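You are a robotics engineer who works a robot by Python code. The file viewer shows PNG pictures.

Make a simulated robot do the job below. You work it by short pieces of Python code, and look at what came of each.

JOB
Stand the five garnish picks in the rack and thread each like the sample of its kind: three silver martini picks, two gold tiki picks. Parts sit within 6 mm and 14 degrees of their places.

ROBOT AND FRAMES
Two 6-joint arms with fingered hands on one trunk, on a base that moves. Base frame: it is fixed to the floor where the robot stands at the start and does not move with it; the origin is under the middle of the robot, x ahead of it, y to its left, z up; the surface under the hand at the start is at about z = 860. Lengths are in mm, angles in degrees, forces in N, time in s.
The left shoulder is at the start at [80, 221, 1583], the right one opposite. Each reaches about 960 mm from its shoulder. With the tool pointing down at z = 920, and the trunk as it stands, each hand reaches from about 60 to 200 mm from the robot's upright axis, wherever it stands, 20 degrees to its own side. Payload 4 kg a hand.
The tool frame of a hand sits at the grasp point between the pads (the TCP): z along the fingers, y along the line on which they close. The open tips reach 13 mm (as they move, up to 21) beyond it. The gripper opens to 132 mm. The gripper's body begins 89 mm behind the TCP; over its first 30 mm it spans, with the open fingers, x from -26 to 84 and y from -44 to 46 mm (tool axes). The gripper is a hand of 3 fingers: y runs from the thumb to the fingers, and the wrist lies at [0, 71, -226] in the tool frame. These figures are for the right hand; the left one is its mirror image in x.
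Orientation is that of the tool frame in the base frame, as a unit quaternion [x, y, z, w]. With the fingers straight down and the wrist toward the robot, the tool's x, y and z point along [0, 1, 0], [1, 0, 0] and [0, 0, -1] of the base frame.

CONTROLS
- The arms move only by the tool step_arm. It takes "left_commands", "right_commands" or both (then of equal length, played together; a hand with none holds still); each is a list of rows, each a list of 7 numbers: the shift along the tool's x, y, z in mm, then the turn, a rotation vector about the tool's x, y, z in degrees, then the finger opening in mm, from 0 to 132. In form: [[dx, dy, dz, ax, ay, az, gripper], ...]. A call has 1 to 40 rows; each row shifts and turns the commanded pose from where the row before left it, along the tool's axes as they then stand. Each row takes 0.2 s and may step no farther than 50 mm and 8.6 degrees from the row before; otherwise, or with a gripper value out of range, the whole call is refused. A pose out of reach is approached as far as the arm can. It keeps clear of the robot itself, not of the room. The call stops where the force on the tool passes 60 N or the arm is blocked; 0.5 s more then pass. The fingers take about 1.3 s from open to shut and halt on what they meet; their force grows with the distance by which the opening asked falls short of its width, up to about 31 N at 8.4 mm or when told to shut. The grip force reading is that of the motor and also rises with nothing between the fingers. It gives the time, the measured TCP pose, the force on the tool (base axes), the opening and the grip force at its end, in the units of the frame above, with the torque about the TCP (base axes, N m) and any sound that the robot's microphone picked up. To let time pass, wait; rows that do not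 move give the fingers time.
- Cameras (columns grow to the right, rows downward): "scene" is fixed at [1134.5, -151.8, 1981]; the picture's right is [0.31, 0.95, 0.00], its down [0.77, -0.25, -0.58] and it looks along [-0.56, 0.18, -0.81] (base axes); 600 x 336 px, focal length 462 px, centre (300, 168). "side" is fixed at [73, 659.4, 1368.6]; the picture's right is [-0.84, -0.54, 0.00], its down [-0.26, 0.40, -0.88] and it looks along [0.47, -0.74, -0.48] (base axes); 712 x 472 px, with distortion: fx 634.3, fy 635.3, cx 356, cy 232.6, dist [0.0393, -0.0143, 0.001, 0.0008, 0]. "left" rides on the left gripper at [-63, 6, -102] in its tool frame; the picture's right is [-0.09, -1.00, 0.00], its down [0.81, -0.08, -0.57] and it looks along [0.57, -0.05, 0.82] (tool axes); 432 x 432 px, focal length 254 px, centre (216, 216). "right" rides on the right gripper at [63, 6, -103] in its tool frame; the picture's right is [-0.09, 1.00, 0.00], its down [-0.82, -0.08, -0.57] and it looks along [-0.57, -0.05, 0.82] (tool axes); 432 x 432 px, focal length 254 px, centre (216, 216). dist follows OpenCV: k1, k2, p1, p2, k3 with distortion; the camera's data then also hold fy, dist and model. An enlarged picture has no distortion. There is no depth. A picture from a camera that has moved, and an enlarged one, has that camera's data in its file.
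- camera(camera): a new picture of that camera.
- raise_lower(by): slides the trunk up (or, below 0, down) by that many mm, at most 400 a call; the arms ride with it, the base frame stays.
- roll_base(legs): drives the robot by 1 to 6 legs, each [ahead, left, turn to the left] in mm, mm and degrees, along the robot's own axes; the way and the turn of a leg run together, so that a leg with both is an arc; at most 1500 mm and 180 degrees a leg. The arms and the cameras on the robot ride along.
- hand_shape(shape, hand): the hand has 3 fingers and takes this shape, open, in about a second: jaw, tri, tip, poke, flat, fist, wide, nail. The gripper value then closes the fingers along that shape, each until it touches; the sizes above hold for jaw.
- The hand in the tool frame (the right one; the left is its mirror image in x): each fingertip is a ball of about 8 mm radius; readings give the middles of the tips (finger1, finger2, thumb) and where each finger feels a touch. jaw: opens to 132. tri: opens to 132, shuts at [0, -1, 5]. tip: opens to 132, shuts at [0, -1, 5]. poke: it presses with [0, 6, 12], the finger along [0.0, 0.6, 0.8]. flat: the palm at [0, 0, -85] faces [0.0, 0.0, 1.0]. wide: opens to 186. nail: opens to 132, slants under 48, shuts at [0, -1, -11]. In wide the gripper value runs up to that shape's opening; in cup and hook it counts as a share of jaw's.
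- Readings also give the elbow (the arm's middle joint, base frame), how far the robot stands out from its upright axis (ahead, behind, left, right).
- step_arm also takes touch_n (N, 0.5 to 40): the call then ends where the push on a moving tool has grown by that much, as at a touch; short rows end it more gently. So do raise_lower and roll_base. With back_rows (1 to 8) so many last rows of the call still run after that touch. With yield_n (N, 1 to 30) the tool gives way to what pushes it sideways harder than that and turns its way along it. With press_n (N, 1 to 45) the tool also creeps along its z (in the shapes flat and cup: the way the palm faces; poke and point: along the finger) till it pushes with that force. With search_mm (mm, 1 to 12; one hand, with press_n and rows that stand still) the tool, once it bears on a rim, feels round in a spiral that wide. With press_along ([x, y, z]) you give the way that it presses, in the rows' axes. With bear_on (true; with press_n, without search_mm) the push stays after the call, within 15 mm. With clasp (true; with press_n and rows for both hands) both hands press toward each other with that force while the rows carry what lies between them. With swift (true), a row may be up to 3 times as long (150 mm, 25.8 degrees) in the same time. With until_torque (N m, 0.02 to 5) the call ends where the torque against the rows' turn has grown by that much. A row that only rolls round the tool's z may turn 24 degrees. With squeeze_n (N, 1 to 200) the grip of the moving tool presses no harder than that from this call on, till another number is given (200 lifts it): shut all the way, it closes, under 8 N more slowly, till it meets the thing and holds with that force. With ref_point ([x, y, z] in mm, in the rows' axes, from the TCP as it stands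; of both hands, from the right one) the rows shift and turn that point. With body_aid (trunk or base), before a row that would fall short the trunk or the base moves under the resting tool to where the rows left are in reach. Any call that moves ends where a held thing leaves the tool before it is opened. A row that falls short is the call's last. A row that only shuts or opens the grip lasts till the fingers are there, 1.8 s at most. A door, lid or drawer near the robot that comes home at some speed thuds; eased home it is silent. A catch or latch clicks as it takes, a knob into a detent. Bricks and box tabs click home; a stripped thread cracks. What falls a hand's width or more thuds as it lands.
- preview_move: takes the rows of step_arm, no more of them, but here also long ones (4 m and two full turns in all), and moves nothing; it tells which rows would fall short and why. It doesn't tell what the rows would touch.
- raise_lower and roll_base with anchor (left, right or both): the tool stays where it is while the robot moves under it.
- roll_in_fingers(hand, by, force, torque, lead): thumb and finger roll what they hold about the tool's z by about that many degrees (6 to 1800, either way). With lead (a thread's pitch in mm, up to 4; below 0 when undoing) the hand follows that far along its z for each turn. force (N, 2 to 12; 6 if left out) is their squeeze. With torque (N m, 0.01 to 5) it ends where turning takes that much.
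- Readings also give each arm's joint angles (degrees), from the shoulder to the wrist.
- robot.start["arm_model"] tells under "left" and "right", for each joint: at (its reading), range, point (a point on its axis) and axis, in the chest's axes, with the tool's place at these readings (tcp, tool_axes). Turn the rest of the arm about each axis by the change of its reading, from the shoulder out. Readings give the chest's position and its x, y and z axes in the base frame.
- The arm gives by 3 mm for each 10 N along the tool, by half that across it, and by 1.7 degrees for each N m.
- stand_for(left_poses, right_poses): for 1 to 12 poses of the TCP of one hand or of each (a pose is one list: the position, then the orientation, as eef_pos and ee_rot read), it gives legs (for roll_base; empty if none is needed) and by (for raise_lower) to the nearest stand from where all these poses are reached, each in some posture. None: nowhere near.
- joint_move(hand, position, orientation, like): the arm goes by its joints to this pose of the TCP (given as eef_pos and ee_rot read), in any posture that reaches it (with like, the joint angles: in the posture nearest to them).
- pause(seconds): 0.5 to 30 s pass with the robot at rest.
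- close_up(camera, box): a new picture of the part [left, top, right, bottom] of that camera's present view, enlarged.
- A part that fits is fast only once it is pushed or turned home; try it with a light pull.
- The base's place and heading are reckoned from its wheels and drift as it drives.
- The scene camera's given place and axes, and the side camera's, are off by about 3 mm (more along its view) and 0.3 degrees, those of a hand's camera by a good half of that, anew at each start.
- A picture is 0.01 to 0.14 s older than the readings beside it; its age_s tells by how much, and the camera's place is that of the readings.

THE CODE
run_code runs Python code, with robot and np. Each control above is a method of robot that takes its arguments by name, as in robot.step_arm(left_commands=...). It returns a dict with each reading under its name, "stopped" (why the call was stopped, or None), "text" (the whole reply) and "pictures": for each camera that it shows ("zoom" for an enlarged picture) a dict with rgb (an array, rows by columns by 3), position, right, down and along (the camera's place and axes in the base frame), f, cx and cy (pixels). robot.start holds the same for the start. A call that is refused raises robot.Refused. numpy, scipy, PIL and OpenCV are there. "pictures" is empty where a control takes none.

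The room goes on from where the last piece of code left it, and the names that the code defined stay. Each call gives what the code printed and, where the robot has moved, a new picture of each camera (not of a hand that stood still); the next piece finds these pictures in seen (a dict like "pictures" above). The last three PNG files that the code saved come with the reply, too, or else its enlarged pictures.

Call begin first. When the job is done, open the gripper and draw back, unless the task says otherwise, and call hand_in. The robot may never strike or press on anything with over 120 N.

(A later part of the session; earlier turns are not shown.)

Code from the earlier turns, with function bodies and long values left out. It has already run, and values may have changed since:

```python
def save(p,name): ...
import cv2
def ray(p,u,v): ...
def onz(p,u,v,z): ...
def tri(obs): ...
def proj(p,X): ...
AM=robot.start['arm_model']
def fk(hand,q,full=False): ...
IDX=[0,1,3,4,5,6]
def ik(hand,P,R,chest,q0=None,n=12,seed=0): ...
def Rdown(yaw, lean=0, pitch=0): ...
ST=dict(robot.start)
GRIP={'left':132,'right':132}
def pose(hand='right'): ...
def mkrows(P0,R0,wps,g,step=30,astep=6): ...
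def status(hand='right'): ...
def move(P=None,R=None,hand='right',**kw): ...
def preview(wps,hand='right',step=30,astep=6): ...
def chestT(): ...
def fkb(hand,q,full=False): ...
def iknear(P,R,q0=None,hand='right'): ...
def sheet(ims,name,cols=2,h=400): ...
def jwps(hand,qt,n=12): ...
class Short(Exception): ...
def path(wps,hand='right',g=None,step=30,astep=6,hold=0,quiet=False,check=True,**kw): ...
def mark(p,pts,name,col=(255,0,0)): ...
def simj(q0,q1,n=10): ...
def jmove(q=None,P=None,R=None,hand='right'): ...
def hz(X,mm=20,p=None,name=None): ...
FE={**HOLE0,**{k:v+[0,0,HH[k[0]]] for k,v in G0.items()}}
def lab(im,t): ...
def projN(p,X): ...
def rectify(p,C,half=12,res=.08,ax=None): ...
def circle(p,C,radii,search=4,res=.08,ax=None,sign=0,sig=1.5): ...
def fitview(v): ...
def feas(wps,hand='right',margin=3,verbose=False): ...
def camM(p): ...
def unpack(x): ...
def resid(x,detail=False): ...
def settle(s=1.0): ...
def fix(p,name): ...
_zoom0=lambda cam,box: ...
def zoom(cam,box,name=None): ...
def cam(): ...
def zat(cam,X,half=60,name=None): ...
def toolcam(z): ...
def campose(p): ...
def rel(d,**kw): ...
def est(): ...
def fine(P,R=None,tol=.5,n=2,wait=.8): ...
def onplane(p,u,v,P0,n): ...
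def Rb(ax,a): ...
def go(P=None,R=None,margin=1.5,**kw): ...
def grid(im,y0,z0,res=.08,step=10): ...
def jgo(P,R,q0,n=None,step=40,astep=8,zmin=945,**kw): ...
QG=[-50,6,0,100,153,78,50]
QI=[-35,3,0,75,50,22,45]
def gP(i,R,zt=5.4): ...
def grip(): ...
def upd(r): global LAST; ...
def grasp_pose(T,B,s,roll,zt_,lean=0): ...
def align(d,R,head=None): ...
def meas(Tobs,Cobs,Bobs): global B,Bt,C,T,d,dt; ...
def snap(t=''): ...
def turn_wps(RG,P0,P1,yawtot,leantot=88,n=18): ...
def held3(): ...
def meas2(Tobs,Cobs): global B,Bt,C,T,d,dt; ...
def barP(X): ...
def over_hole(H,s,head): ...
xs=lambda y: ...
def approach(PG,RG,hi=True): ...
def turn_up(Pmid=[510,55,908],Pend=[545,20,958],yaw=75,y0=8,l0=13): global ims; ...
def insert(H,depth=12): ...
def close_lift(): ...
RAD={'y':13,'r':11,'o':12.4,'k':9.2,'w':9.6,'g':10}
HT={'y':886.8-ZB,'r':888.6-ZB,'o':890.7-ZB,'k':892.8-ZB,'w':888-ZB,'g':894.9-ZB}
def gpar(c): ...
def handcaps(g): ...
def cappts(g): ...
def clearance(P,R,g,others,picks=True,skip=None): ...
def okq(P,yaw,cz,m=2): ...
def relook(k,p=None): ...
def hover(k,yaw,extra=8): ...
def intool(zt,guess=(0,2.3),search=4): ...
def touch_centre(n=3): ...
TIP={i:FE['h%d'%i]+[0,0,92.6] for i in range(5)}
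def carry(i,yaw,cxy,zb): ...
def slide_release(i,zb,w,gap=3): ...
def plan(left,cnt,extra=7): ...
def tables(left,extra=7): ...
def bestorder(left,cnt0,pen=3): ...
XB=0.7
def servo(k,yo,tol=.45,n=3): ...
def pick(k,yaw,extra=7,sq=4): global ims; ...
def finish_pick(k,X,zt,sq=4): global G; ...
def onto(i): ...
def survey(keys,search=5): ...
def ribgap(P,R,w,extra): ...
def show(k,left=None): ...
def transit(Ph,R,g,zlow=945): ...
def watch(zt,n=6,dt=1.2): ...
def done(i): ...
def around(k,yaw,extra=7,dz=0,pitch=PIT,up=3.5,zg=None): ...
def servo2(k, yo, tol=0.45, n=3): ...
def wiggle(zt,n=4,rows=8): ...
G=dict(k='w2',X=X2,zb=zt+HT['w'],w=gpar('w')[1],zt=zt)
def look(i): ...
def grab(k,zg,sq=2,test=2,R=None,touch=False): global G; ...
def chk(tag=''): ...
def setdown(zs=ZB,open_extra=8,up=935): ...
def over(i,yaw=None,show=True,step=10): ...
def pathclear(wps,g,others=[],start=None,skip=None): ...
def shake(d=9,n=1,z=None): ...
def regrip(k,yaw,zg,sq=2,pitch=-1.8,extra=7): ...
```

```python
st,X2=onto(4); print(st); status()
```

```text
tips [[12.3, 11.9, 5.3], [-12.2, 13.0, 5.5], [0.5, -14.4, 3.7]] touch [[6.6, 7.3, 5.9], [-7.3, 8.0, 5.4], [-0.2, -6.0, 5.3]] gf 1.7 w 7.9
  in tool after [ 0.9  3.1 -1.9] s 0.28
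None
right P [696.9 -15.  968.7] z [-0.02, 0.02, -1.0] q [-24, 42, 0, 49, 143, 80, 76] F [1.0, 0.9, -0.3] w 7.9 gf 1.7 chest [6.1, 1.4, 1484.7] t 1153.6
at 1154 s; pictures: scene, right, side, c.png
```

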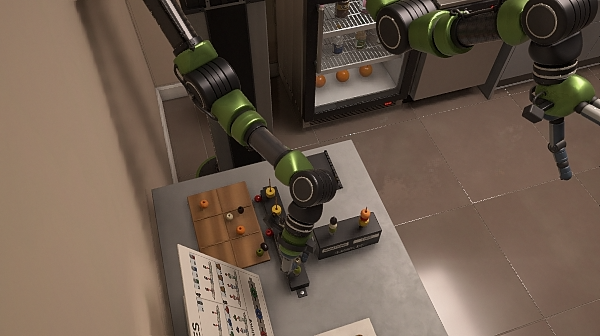

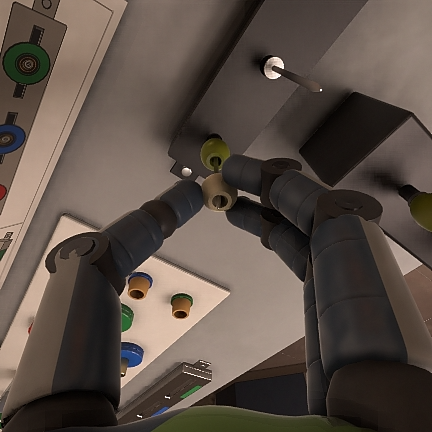

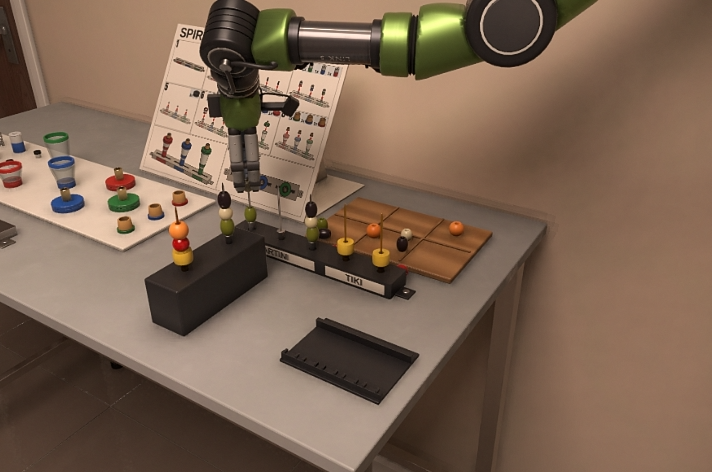

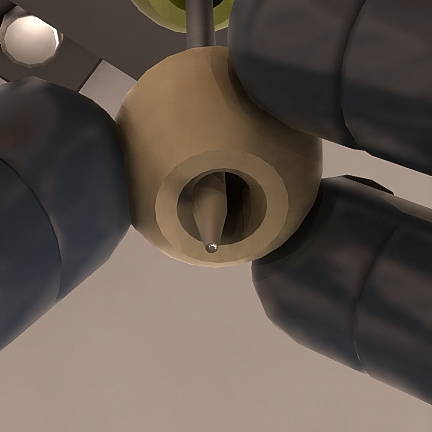

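```python
z=done(4); b=zat('side',[640,-15,920],90); sheet([z['rgb'],b['rgb']],'c.png',cols=2,h=400)
zg,z=around('k1',163,pitch=-1.8,zg=888.3,up=2)
grab('k1',888.3,sq=2,test=1)
go([430,-103,892.5],Rdown(145,0,-1.8),step=6,astep=3,quiet=True); chk('moved')
shake()
```

```text
right P [696.2 -17.7 944.1] z [-0.02, 0.02, -1.0] q [-24, 43, 0, 43, 142, 76, 79] F [-0.2, -0.2, 1.3] w 7.9 gf 1.6 chest [6.2, 1.5, 1484.7] t 1155.8
tips [[12.3, 11.9, 5.3], [-12.2, 13.0, 5.5], [0.5, -14.4, 3.7]] touch [[7.1, 6.9, 6.1], [-7.4, 7.6, 5.6], [0.3, -6.3, 6.0]] gf 1.6 w 7.9
  servo z 915.2 err [ 0.6 -1.3] r 3.7 s 0.28
  servo z 914.5 err [-1.  -0.8] r 3.7 s 0.28
  servo z 914.8 err [-0.   0.3] r 3.7 s 0.28
tips [[12.2, 18.8, 5.9], [-12.6, 18.8, 6.1], [-0.3, -18.2, 4.3]] touch None gf 0.0 w 19.3
  servo z 891.1 err [-0.2  0.8] r 3.7 s 0.28
  servo z 891.1 err [ 0.1 -0.1] r 3.7 s 0.28
  at [ 473.3 -107.   888.1] touch None [-0.6, -0.9, 0.1] [ 0.7  4.1 -4.5]
  shut [ 1.1  3.3 -4.5]
tips [[11.9, 12.8, 4.8], [-11.7, 12.7, 6.2], [-0.4, -12.8, 4.2]] touch [[6.8, 7.6, 6.0], [-7.2, 7.0, 6.2], [-0.4, -6.2, 5.3]] gf 1.6 w 7.4
  t 1.9 [1.1 3.3] s 0.28 z 891.5 w 7.4 gf 2.0 True
  G {'k': 'k1', 'X': array([ 0.9,  3.3, -4.2]), 'zb': np.float64(18.585752482817988), 'w': np.float64(13.622337440599487), 'zt': np.float64(-4.214247517181968), 'pitch': -2.1307905392189643, 'off': array([-0.1,  0.3,  0. ])}
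moved t 1180.5 [0.92 3.30] s 0.28 z 893.8 w 7.4 [[11.9, 12.8, 4.8], [-11.7, 12.7, 6.2], [-0.4, -12.8, 4.2]] True
  s0 t 1180.5 [0.92 3.38] s 0.28 z 893.8 w 7.4 [[11.9, 12.8, 4.8], [-11.7, 12.7, 6.2], [-0.4, -12.8, 4.2]] True
[0.92 3.30] [0.92 3.38] [0.92 3.38] [0.92 3.38] [0.92 3.38]  max 0.08
tips [[11.9, 12.8, 4.8], [-11.7, 12.7, 6.2], [-0.4, -12.8, 4.2]] touch [[7.2, 8.6, 5.2], [-6.7, 6.4, 5.8], [0.3, -6.0, 4.6]] gf 1.6 w 7.4
at 1185 s; pictures: scene, right, side, c.png, a.png
```

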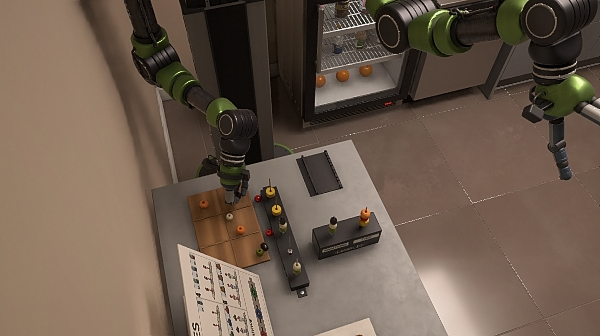

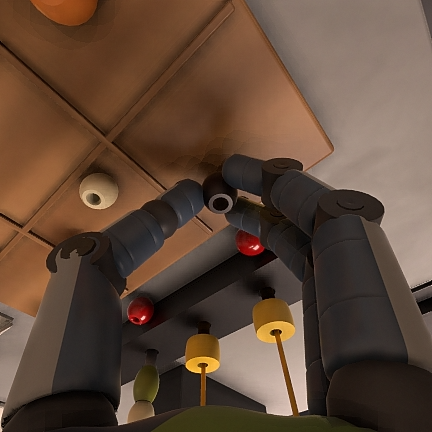

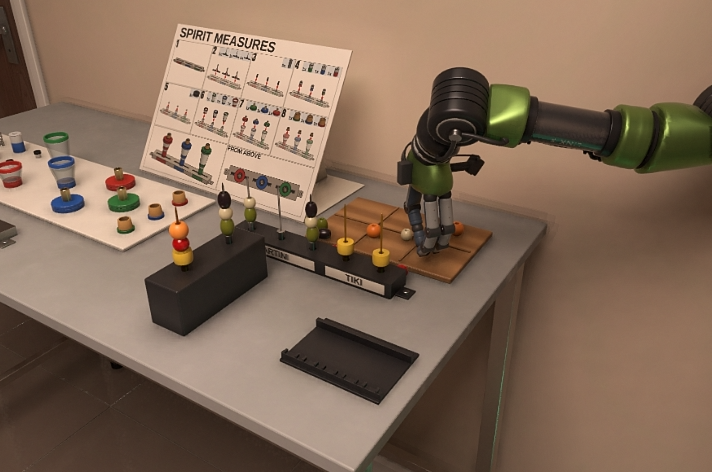

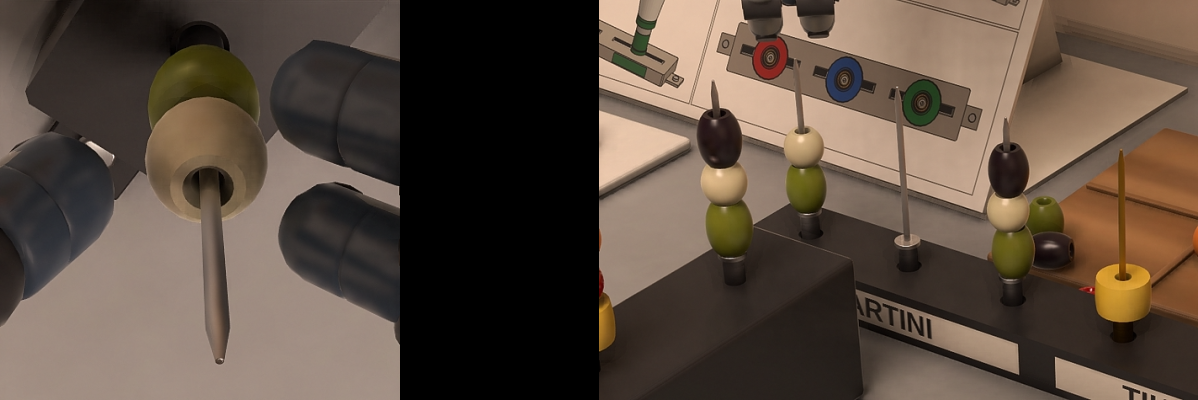

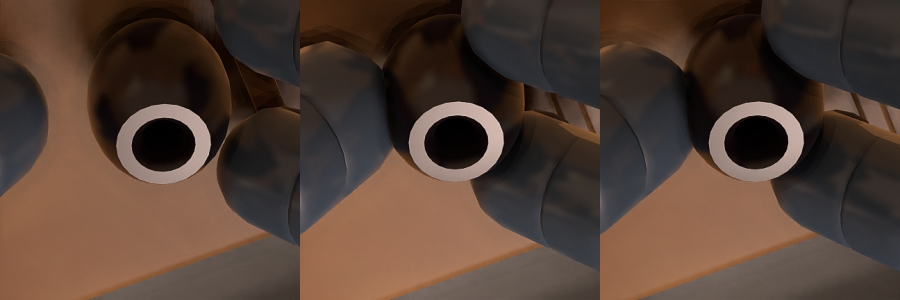

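```python
over(4)
```

```text
up t 1185.8 [0.92 3.30] s 0.28 z 924.9 w 7.4 [[11.9, 12.8, 4.8], [-11.7, 12.7, 6.2], [-0.4, -12.8, 4.2]] True
  high t 1188.0 [0.92 3.38] s 0.28 z 1005.2 w 7.4 [[11.9, 12.8, 4.8], [-11.7, 12.7, 6.2], [-0.4, -12.8, 4.2]] True
  across t 1194.2 [1.00 3.38] s 0.27 z 1006.7 w 7.4 [[11.9, 12.8, 4.8], [-11.7, 12.7, 6.2], [-0.4, -12.8, 4.2]] True
  over t 1195.4 [1.00 3.38] s 0.27 z 1000.5 w 7.4 [[11.9, 12.8, 4.8], [-11.7, 12.7, 6.2], [-0.4, -12.8, 4.2]] True
  aim [697.6 -17.  999.8] at [ 698.3  -17.3 1000.1]
at 1198 s; pictures: scene, right, side, b.png
```

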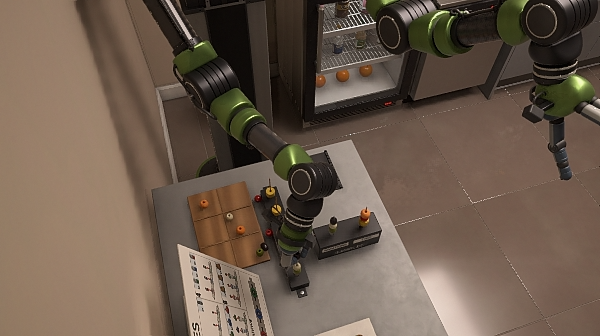

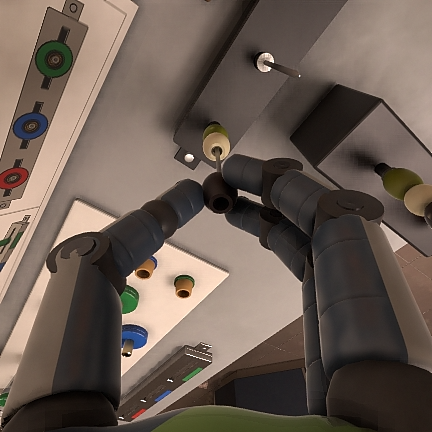

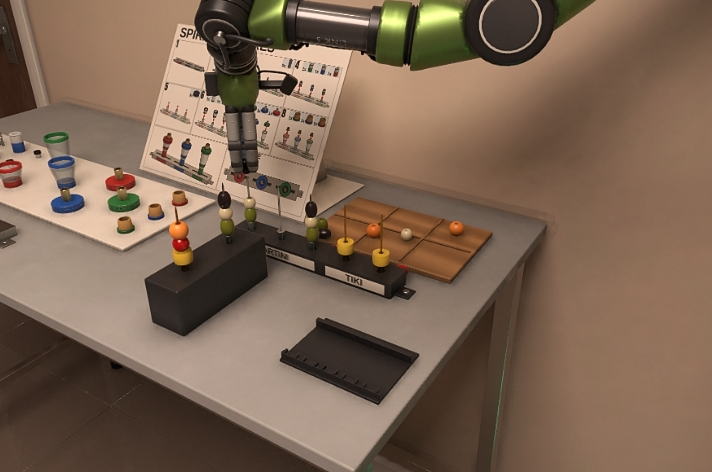

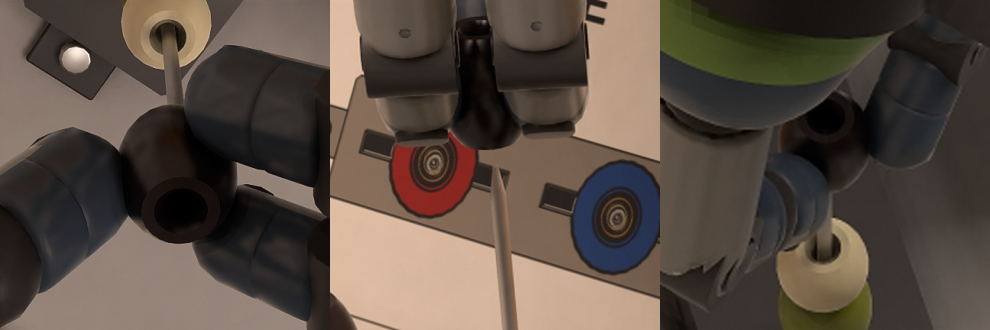

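```python
rel([-1.2,0,0],quiet=True)
st,X2=onto(4); print(st); status()
```

```text
tips [[11.9, 12.8, 4.8], [-11.7, 12.7, 6.2], [-0.4, -12.8, 4.2]] touch [[6.7, 7.2, 5.8], [-7.1, 7.6, 6.2], [0.2, -6.1, 5.1]] gf 2.2 w 7.4
  in tool after [ 1.   3.5 -4.2] s 0.27
None
right P [698.9 -18.4 967.8] z [-0.03, 0.03, -1.0] q [-24, 43, 0, 47, 143, 79, 76] F [0.4, 0.0, 0.1] w 7.4 gf 2.2 chest [6.7, 1.2, 1484.1] t 1203.8
at 1204 s; pictures: scene, right, side, c.png
```

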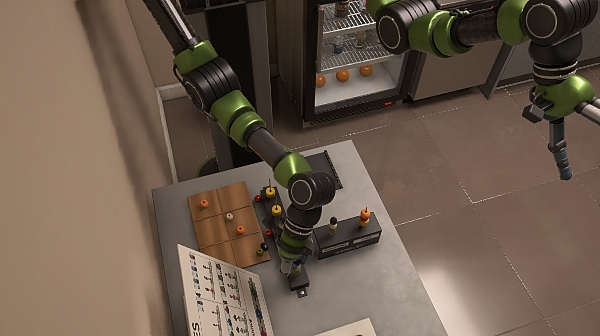

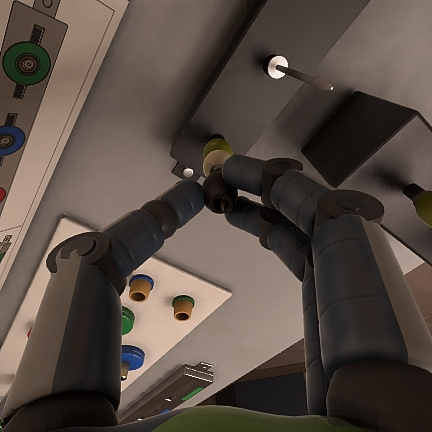

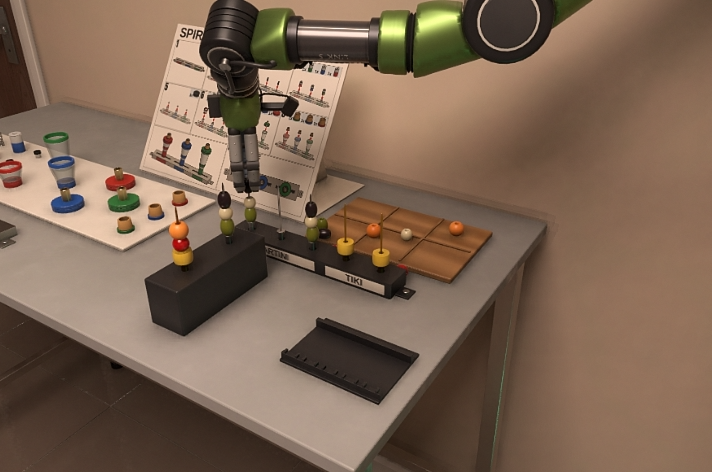

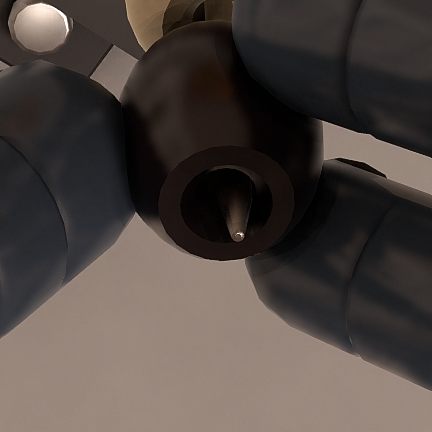

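```python
z=done(4); b=zat('side',[640,-15,920],90); sheet([z['rgb'],b['rgb']],'c.png',cols=2,h=400)
go([610,-80,1005],Rdown(135),g=70,quiet=True)
go([610,-110,960],Rdown(150),g=70,step=15,quiet=True); settle(.8)
p1=cam(); B=survey(['g1','o1','w1'],3); z1=hz([598,-80,880],28,p1)
go([600,-115,945],Rdown(95),g=70,step=15,quiet=True); settle(.8)
p2=cam(); B2=survey(['g1','o1','w1'],3); z2=hz([598,-80,880],28,p2)
sheet([z1['rgb'],z2['rgb']],'a.png',cols=2,h=432)
```

```text
right P [699.4 -18.7 962.8] z [-0.03, 0.03, -1.0] q [-23, 43, 0, 47, 143, 79, 76] F [-0.5, 0.5, 0.4] w 7.4 gf 1.5 chest [6.8, 1.2, 1484.1] t 1204.6
tips [[11.9, 12.8, 4.8], [-11.7, 12.7, 6.2], [-0.4, -12.8, 4.2]] touch [[7.2, 7.6, 5.8], [-7.5, 6.9, 6.0], [0.6, -5.9, 5.4]] gf 1.5 w 7.4
g1 [ 0.1 -0.5  0. ] 0.28 | o1 [ 0.4 -0.6  0. ] 0.28 | 
g1 [ 0.2 -0.1  0. ] 0.28 |
at 1214 s; pictures: scene, right, side, c.png, a.png
```

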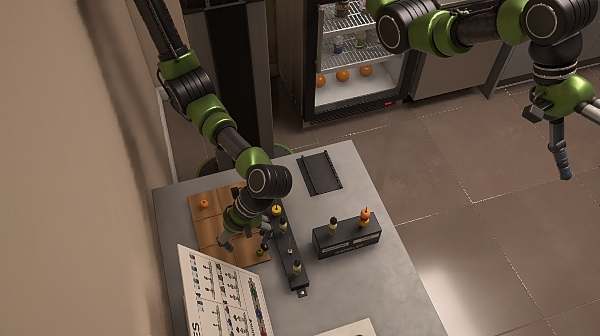

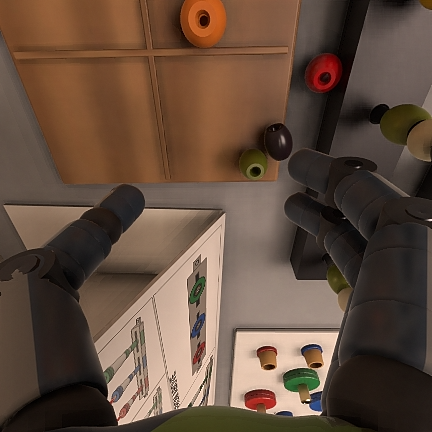

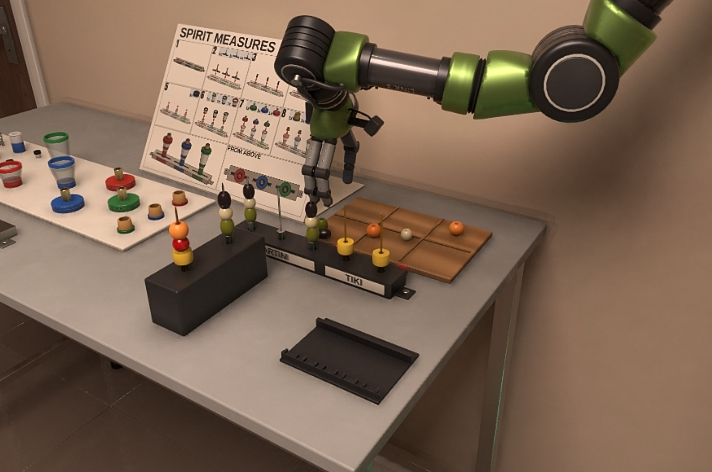

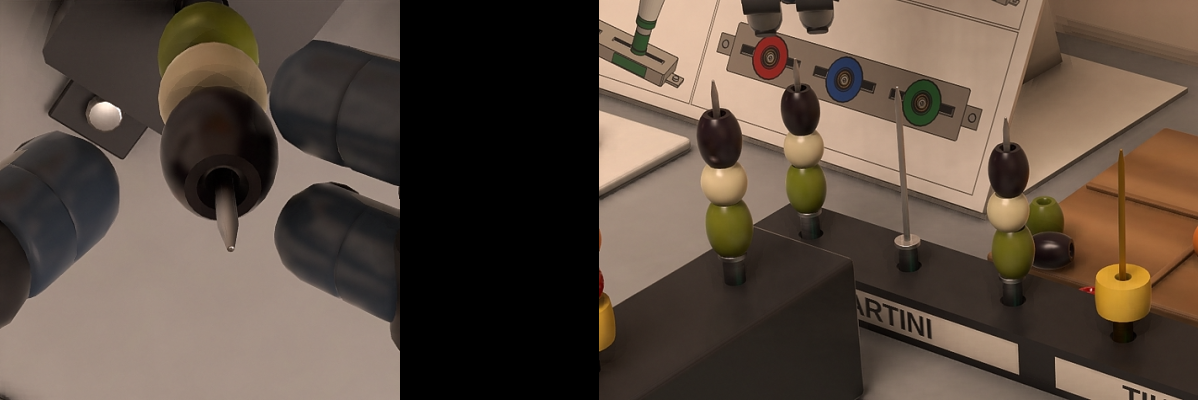

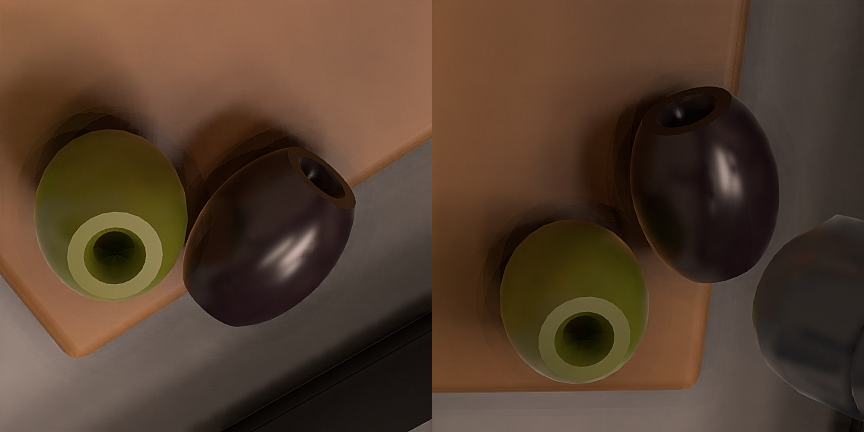

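```python
print(AM['right']['range'], QG, QI)
# silhouette fit of a lying olive
def body(C,a,kind,n=24):
    R_=RAD[kind]; H=HT[kind]/2; rf={'k':5.3,'g':6.4,'r':5.9,'o':6.8,'w':5.2}[kind]; c=H/np.sqrt(1-(rf/R_)**2)
    a=np.array(a,float); a/=np.linalg.norm(a); u=np.cross(a,[.01,.02,1]); u/=np.linalg.norm(u); v=np.cross(a,u)
    th=np.linspace(0,2*np.pi,n,endpoint=False); out=[]
    for s in np.linspace(-H,H,13):
        r=R_*np.sqrt(1-(s/c)**2); out.append(C+s*a+r*(np.cos(th)[:,None]*u+np.sin(th)[:,None]*v))
    return np.array(out)
def projn(p,X):
    d=X-p['position']; z=d@p['along']; return np.stack([p['cx']+p['f']*(d@p['right'])/z,p['cy']+p['f']*(d@p['down'])/z],-1)
def drawbody(p,C,a,kind):
    im=np.asarray(p['rgb']).astype('uint8').copy(); B=body(C,a,kind); U=projn(p,B.reshape(-1,3))
    h=cv2.convexHull(U.astype('float32')); cv2.polylines(im,[(h*8).astype('int32')],True,(0,255,255),1,cv2.LINE_AA,3)
    for e in (0,-1): cv2.polylines(im,[(projn(p,B[e])*8).astype('int32')],True,(0,255,0),1,cv2.LINE_AA,3)
    return im
e1=tri([(z1,321,177),(z2,686-432,110)]) if False else None
E1=onz(z1,321,177,879.2); E2=onz(z2,686-432,110,879.2); print(E1,E2)
C1=onz(z1,270,237,879.2); C2=onz(z2,705-432,187,879.2); print(C1,C2)
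ax1=C1-E1; ax2=C2-E2; print(np.degrees(np.arctan2(ax1[1],ax1[0])),np.degrees(np.arctan2(ax2[1],ax2[0])))
ax=ax1/np.linalg.norm(ax1)+ax2/np.linalg.norm(ax2); ax/=np.linalg.norm(ax)
sheet([drawbody(z1,E1+11.4*ax,ax,'k'),drawbody(z2,E2+11.4*ax,ax,'k')],'a.png',cols=2,h=432)
K2C=(E1+E2)/2+11.4*ax; K2A=ax; print(K2C,ax)
q=np.array(ST['right_joint angles'])
for dz in (-100,0,100,200):
    s=''
    for yaw in range(-30,300,10):
        ok=''
        for nm,q0 in (('A',[-18,16,0,78,150,60,40]),('B',[-18,16,0,78,-30,-80,-40]),('C',[-18,16,0,78,-140,80,60]),('D',[-18,16,0,78,40,-80,40])):
            qq=iknear(np.array([597,-74,885.+dz]),Rdown(yaw),np.array(q0,float))
            if qq is not None:
                rg=np.array(AM['right']['range'])
                if min((qq-rg[:,0])[IDX].min(),(rg[:,1]-qq)[IDX].min())>2: ok+=nm
        if ok: s+='%d%s '%(yaw,ok)
    print(dz,s)
```

```text
[[-107.0, 107.0], [-66.0, 124.0], [0.0, 0.0], [2.0, 147.0], [-164.0, 164.0], [-115.0, 115.0], [-172.0, 172.0]] [-50, 6, 0, 100, 153, 78, 50] [-35, 3, 0, 75, 50, 22, 45]
[584.4 -76.9 879.2] [584.6 -76.6 879.2]
[593.9 -73.4 879.2] [594.4 -72.9 879.2]
20.046316626806576 20.880904763199077
[595.2 -72.8 879.2] [0.9 0.3 0. ]
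-100 110ABD 120ABD 130ABD 140ABD 150ABD 160ABD 170ABD 180ABD 190B 210D 220BCD 230BCD 240BCD 250BCD 260BCD 270BCD 280BCD 
0 -30BD -20BD -10BD 0BD 30BD 40BD 50ABD 60ABD 70ABD 80ABD 90ABD 100ABD 110ABD 120ABD 130ABD 140ABD 150ABD 160ABD 170ABD 180B 210D 220BCD 230BCD 240BCD 250BCD 260BCD 270BCD 280BCD 290BCD 
100 100ABD 110ABD 120ABD 130ABD 140ABD 150ABD 160ABD 170AB 180B 210D 220CD 230CD 240BCD 250BCD 260BCD 270BCD 280BCD 290BCD 
200 120ABD 130ABD 140ABD 150ABD 160AB 170AB 180B 210D 220D 230CD 240CD 250BCD 260BCD 270BCD 280BCD
at 1214 s; pictures: a.png
```

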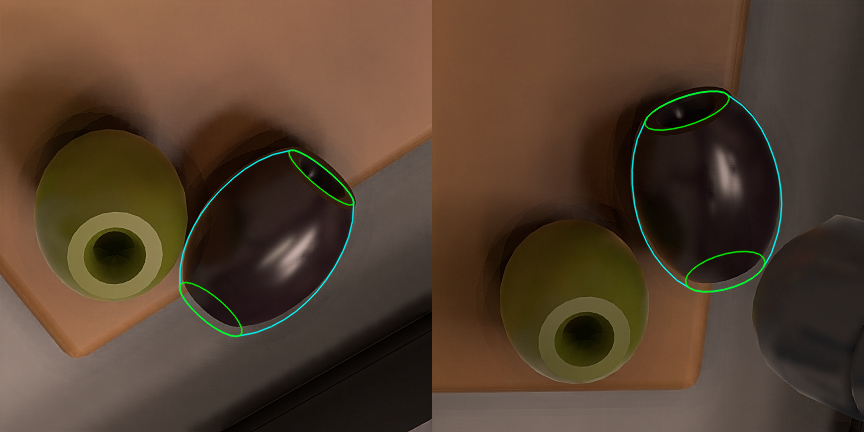

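```python
rgm=np.array(AM['right']['range'])
def marg(qq): return min((qq-rgm[:,0])[IDX].min(),(rgm[:,1]-qq)[IDX].min())
for dz in (0,-100):
  for yaw in (185,192,200):
    s=''
    for lean in range(-30,31,5):
        for pitch in (-2,):
            qq=iknear(np.array([597,-74,885.+dz]),Rdown(yaw,lean,pitch),np.array([-18,16,0,78,160,60,10.]))
            if qq is not None: s+='%d:%s '%(lean,np.round(qq[[3,4,5,6]]).astype(int).tolist())
    print(dz,yaw,s)
print(Rdown(200,15))
```

```text
0 185 10:[75, 159, 58, 19] 15:[73, 153, 60, 21] 20:[70, 147, 61, 23] 25:[67, 142, 62, 25] 30:[63, 136, 63, 27] 
0 192 10:[77, 164, 56, 10] 15:[75, 158, 57, 13] 20:[73, 151, 58, 15] 25:[71, 145, 58, 17] 30:[67, 139, 59, 20] 
0 200 15:[78, 164, 55, 2] 20:[76, 157, 55, 5] 25:[74, 150, 55, 8] 30:[72, 144, 55, 11] 
-100 185 5:[54, 160, 39, 25] 10:[51, 152, 41, 30] 15:[48, 144, 42, 35] 20:[43, 137, 44, 39] 25:[36, 130, 45, 45] 30:[24, 121, 46, 53] 
-100 192 10:[53, 158, 38, 19] 15:[51, 150, 39, 24] 20:[47, 142, 41, 30] 25:[42, 134, 42, 35] 30:[35, 125, 43, 42] 
-100 200 -30:[35, 55, -44, 138] 15:[54, 157, 36, 11] 20:[51, 148, 37, 18] 25:[48, 139, 38, 24] 30:[44, 130, 39, 31] 
[[ 0.3 -0.9  0.1]
 [-0.9 -0.3 -0.2]
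 [ 0.3  0.  -1. ]]
at 1214 s; pictures: none, as the robot has not moved
```

```python
move([590,-150,960],None,g=40,step=15,quiet=True)
go([500,-150,1030],Rdown(150),step=20,quiet=True)
upd(robot.hand_shape(shape='poke',hand='right')); print(LAST['text'][:1500]); settle(.5)
P,R=pose(); a=zat('side',P+[0,0,45],75); b=zat('scene',P+[0,0,45],55); p=cam()
sheet([a['rgb'],b['rgb']],'a.png',cols=2,h=420)
```

```text
clock: 1219.9
left_eef_pos: [875.0, 418.2, 1411.9]
left_ee_rot: [0.52, 0.665, 0.423, 0.329]
left_wrist_force: [0.5, 0.2, -0.5]
left_torque: [-0.01, 0.0, 0.01]
left_gripper_width: 132.0
left_grasp_force: 0.0
left_shape: jaw
left_fingertips: [[-12.5, 74.2, 5.3], [11.7, 73.7, 4.6], [-0.5, -74.8, 3.8]]
left_joint angles: [14.0, 67.1, 0.0, 64.9, -0.1, -106.8, -0.1]
left_elbow: [426.9, 309.9, 1371.9]
right_eef_pos: [501.3, -150.7, 1031.5]
right_ee_rot: [-0.503, 0.864, 0.001, 0.001]
right_wrist_force: [0.4, -0.9, 1.0]
right_torque: [0.0, -0.02, 0.02]
right_gripper_width: 0.0
right_grasp_force: 0.0
right_shape: poke
right_fingertips: [[11.7, 14.2, -19.9], [-11.3, 14.1, -20.1], [-0.1, 25.9, -11.4]]
right_joint angles: [-16.2, 3.1, 0.0, 118.2, 152.7, 90.7, 38.0]
right_elbow: [138.0, -206.2, 1113.5]
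trunk travel left (down, up): [-737.0, 103.0]
robot x, y, heading: [2.7, -1.3, -0.0]
stands out: [924.0, 290.0, 449.0, 309.0]
chest position: [5.7, 0.9, 1484.5]
chest axes: [[1.0, 0.0, -0.0031], [0.0, 1.0, -0.0007], [0.0031, 0.0007, 1.0]]
at 1220 s; pictures: scene, right, side, a.png
```

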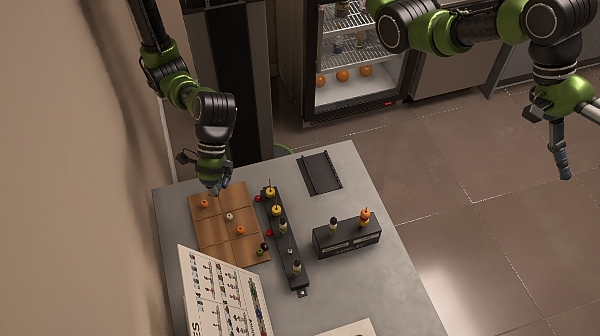

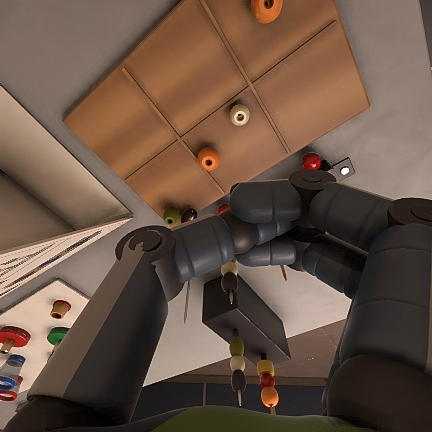

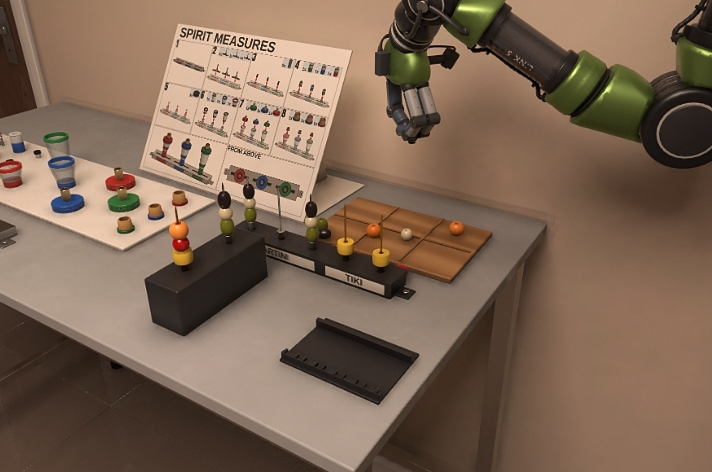

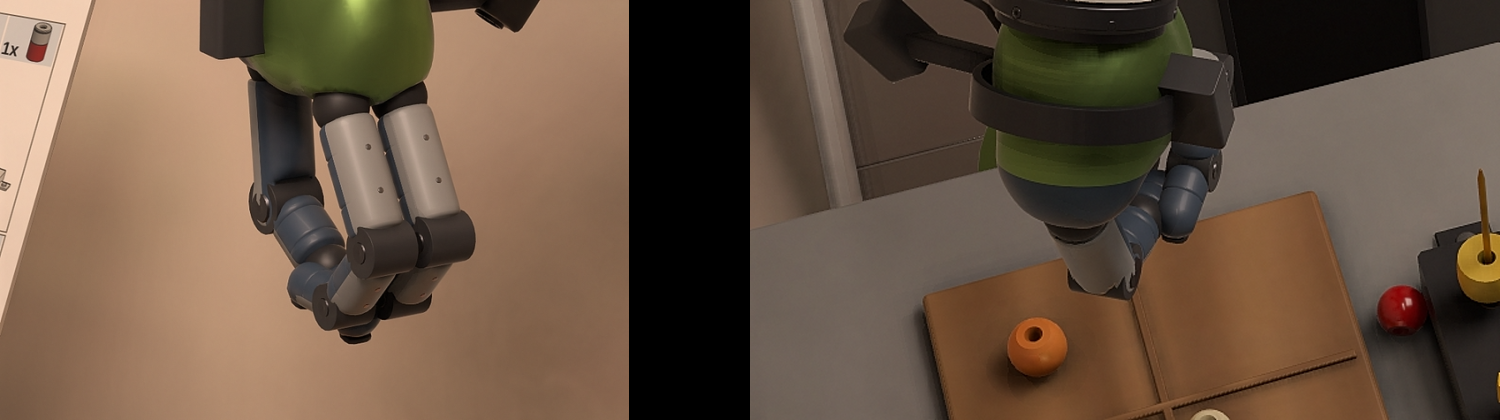

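```python
grip(); settle(1); grip()
move(g=132,quiet=True); settle(.5); grip()
P,R=pose(); a=zat('side',P+[0,0,45],75); b=zat('scene',P+[0,0,45],55); p=cam()
sheet([a['rgb'],b['rgb']],'a.png',cols=2,h=420)
```

```text
tips [[11.9, 15.8, -22.3], [-11.8, 15.5, -22.0], [0.0, 26.7, -14.8]] touch None gf 0.0 w 0.0
tips [[11.9, 15.8, -22.3], [-11.8, 15.5, -22.0], [0.0, 26.7, -14.8]] touch None gf 0.1 w 0.0
tips [[11.9, 15.8, -22.3], [-11.8, 15.5, -22.0], [0.0, 26.7, -14.8]] touch None gf 0.0 w 0.0
at 1223 s; pictures: scene, side, a.png
```

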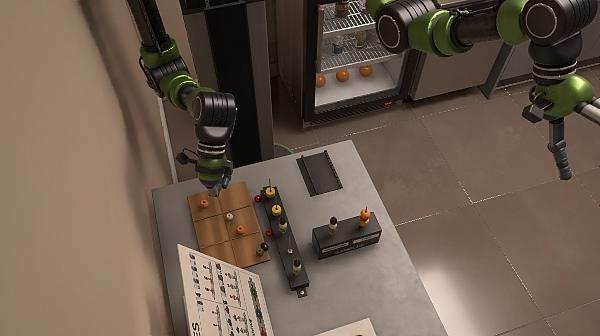

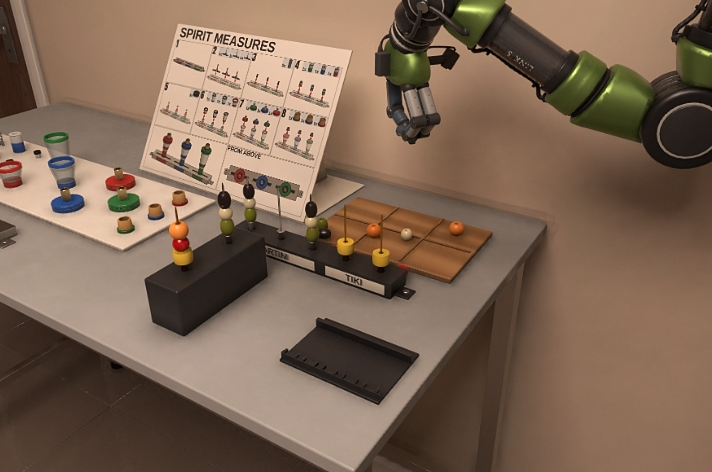

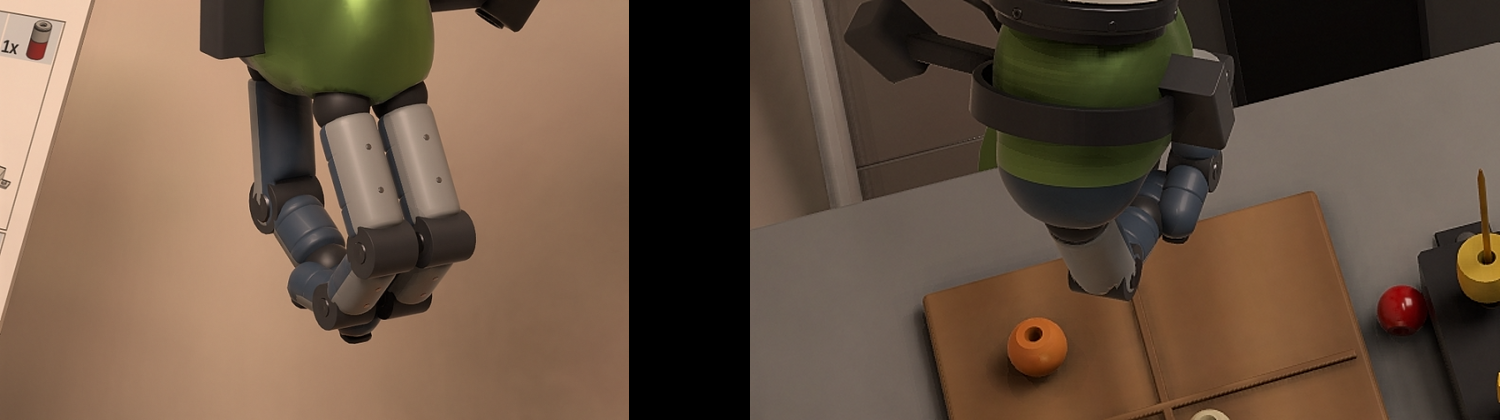

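```python
upd(robot.hand_shape(shape='jaw',hand='right')); settle(.5); grip()
move(g=132,squeeze_n=10,quiet=True); settle(.5); grip()
upd(robot.hand_shape(shape='poke',hand='right')); grip(); settle(1); grip()
P,R=pose(); a=zat('side',P+[0,0,45],75); b=zat('scene',P+[0,0,45],55); p=cam()
sheet([a['rgb'],b['rgb']],'a.png',cols=2,h=420)
```

```text
tips [[12.5, 73.7, 4.3], [-12.2, 73.9, 5.3], [-0.2, -75.2, 3.9]] touch None gf 0.1 w 130.9
tips [[12.5, 73.7, 4.3], [-12.2, 73.9, 5.3], [-0.2, -75.2, 3.9]] touch None gf 0.1 w 130.9
tips [[12.7, 12.9, -20.4], [-12.8, 13.1, -19.9], [0.0, 25.6, -11.8]] touch None gf 0.0 w 0.1
tips [[11.0, 14.1, -21.4], [-12.0, 13.9, -21.1], [-0.2, 25.7, -13.6]] touch None gf 0.1 w 0.1
at 1228 s; pictures: scene, side, a.png
```

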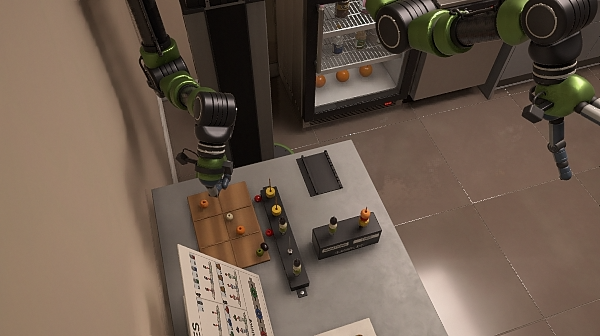

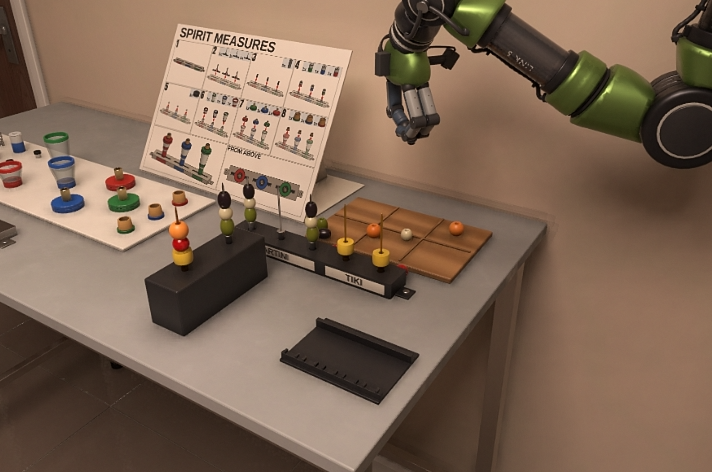

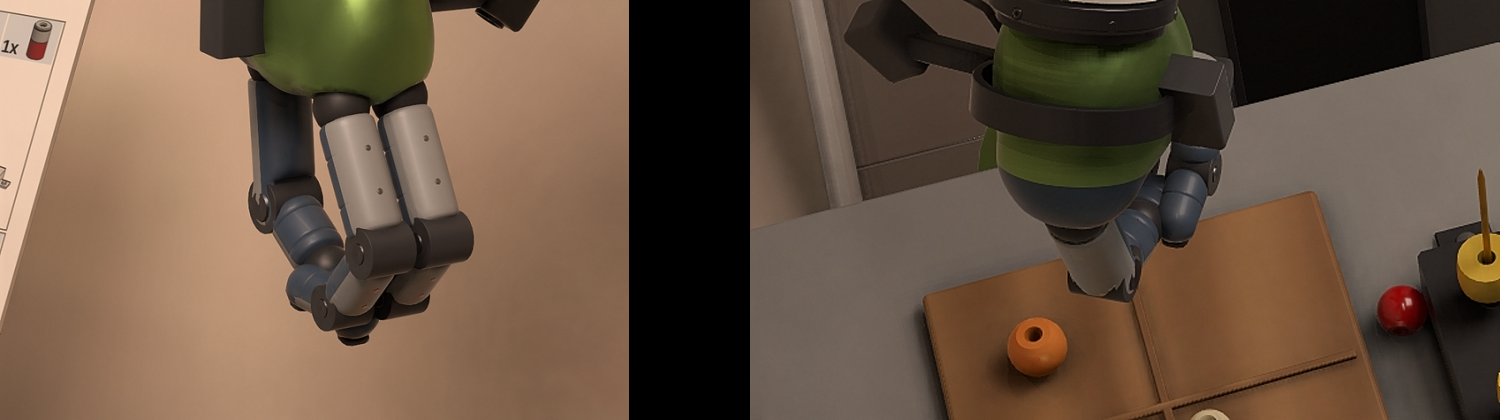

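```python
ims=[]
go(None,Rdown(160),quiet=True)
for shp,gs in (('flat',(132,20)),('wide',(20,)),('tip',(20,)),('tri',(20,))):
    GRIP['right']=132
    upd(robot.hand_shape(shape=shp,hand='right')); settle(.5)
    for g in gs:
        move(g=g,hold=3,quiet=True); settle(.5); print(shp,g,end=' '); grip()
        ims.append(cam()['rgb'])
sheet(ims,'a.png',cols=3,h=400)
```

```text
flat 132 tips [[11.4, 15.3, 16.0], [-12.4, 10.9, 13.7], [0.0, 19.8, 3.2]] touch None gf 0.1 w 0.0
flat 20 tips [[11.4, 15.3, 16.0], [-11.2, 13.0, 14.8], [0.4, 20.9, 2.0]] touch None gf 0.1 w 0.0
wide 20 tips [[11.9, 18.2, 4.8], [-11.9, 18.5, 5.1], [0.0, -18.9, 3.4]] touch None gf 0.1 w 20.5
tip 20 tips [[11.4, 18.0, 4.7], [-12.3, 18.3, 4.7], [0.1, -19.6, 3.8]] touch None gf 0.0 w 18.8
tri 20 tips [[12.1, 18.0, 3.5], [-12.6, 18.3, 5.9], [0.3, -18.7, 4.1]] touch None gf 0.0 w 20.5
at 1253 s; pictures: scene, right, side, a.png
```

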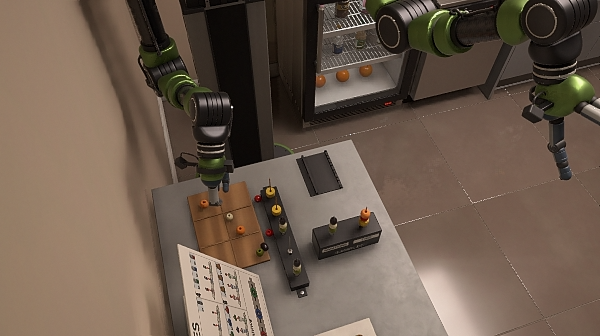

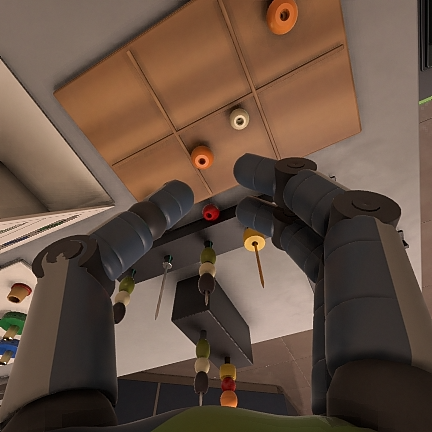

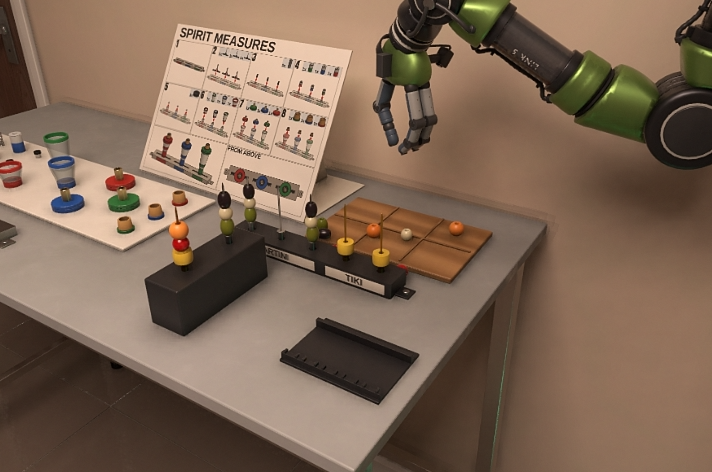

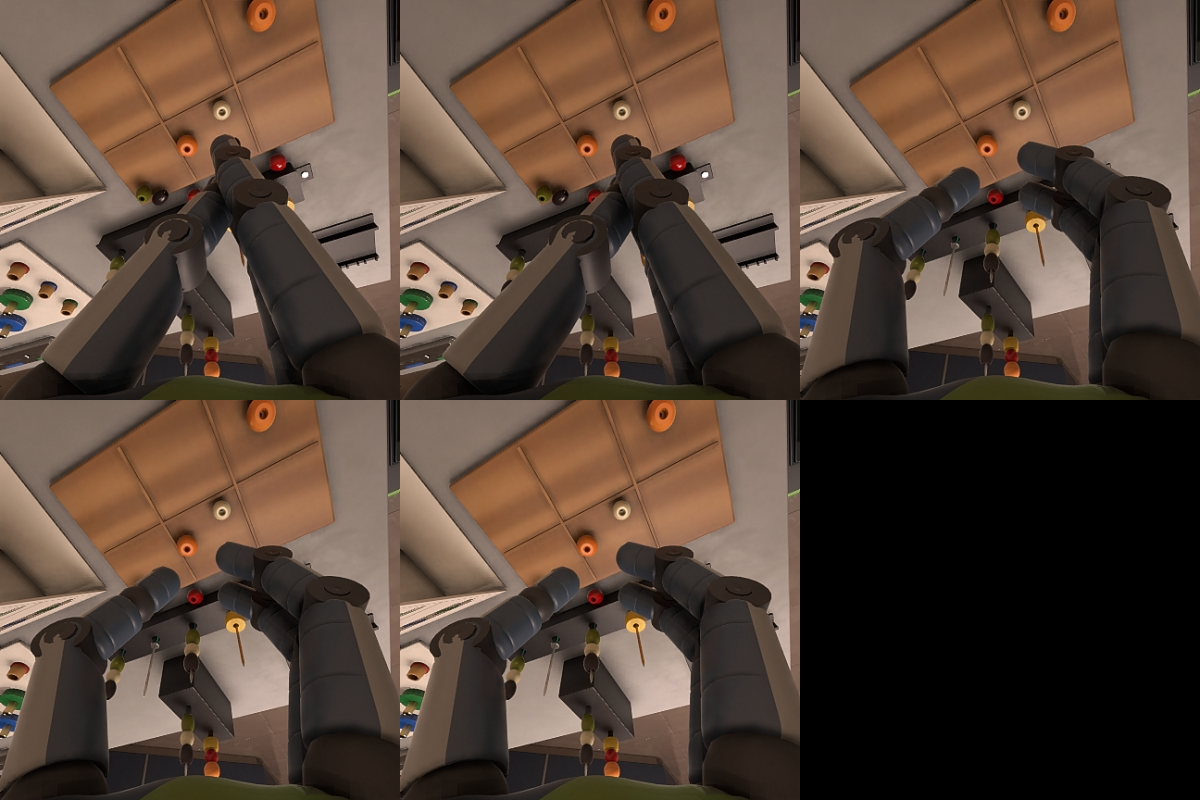

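```python
GRIP['right']=132; upd(robot.hand_shape(shape='jaw',hand='right')); move(g=15,squeeze_n=2,quiet=True); settle(.5); grip()
FE['g1']=np.array([608.45,-89.5,895.]); K2C=np.array([594.6,-73.1,879.]); FE['k2']=np.r_[K2C[:2],888.]
R=Rdown(168,0,-1.8); F2=np.array([-12,15.7,5.])
def tcpfor(X,R,F): return np.array(X,float)-R@F
Pa=tcpfor([585,-97,881.5],R,F2); Pb=tcpfor([605,-93,881.5],R,F2); print(Pa,Pb)
print(pathclear([(Pa+[0,0,60],R),(Pa,R),(Pb,R),(Pb+[0,0,60],R)],15,['o1','w1']))
wps=[(Pa+[-20,-10,90],Rdown(160)),(Pa+[0,0,35],R)]
assert feas(wps+[(Pa,R),(Pb,R)],margin=1)
path(wps,step=18,quiet=True); settle(.6)
def rel_scene(keys):
    # position of standing parts relative to the fingertips, from the hand camera
    p=cam(); Pc,Rc=campose(p); out={}
    for k in keys:
        z=hz(FE[k],14,p); X,r,s,im=circle(z,FE[k],np.arange(3.6,3.91,.1),4); out[k]=X; print(k,X,'%.2f'%s)
    T=Pc+np.array(ST['right_fingertips'])@Rc.T; print('tips',np.round(T,1).tolist()); return out,T,p
o,T,p=rel_scene(['g1']); z=hz([598,-88,882],32,p,'a.png')
```

```text
tips [[12.6, 14.8, 4.4], [-12.2, 15.4, 5.1], [0.1, -16.7, 3.8]] touch None gf 0.1 w 16.7
[ 598. -112.  886.] [ 618. -108.  886.]
(10.9, 'card', [616.0, -109.0, 886.0])
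g1 [608.4 -89.4 895. ] 0.28
tips [[579.4, -121.2, 917.0], [583.9, -96.8, 916.5], [612.8, -115.4, 916.7]]
at 1261 s; pictures: scene, right, side, a.png
```

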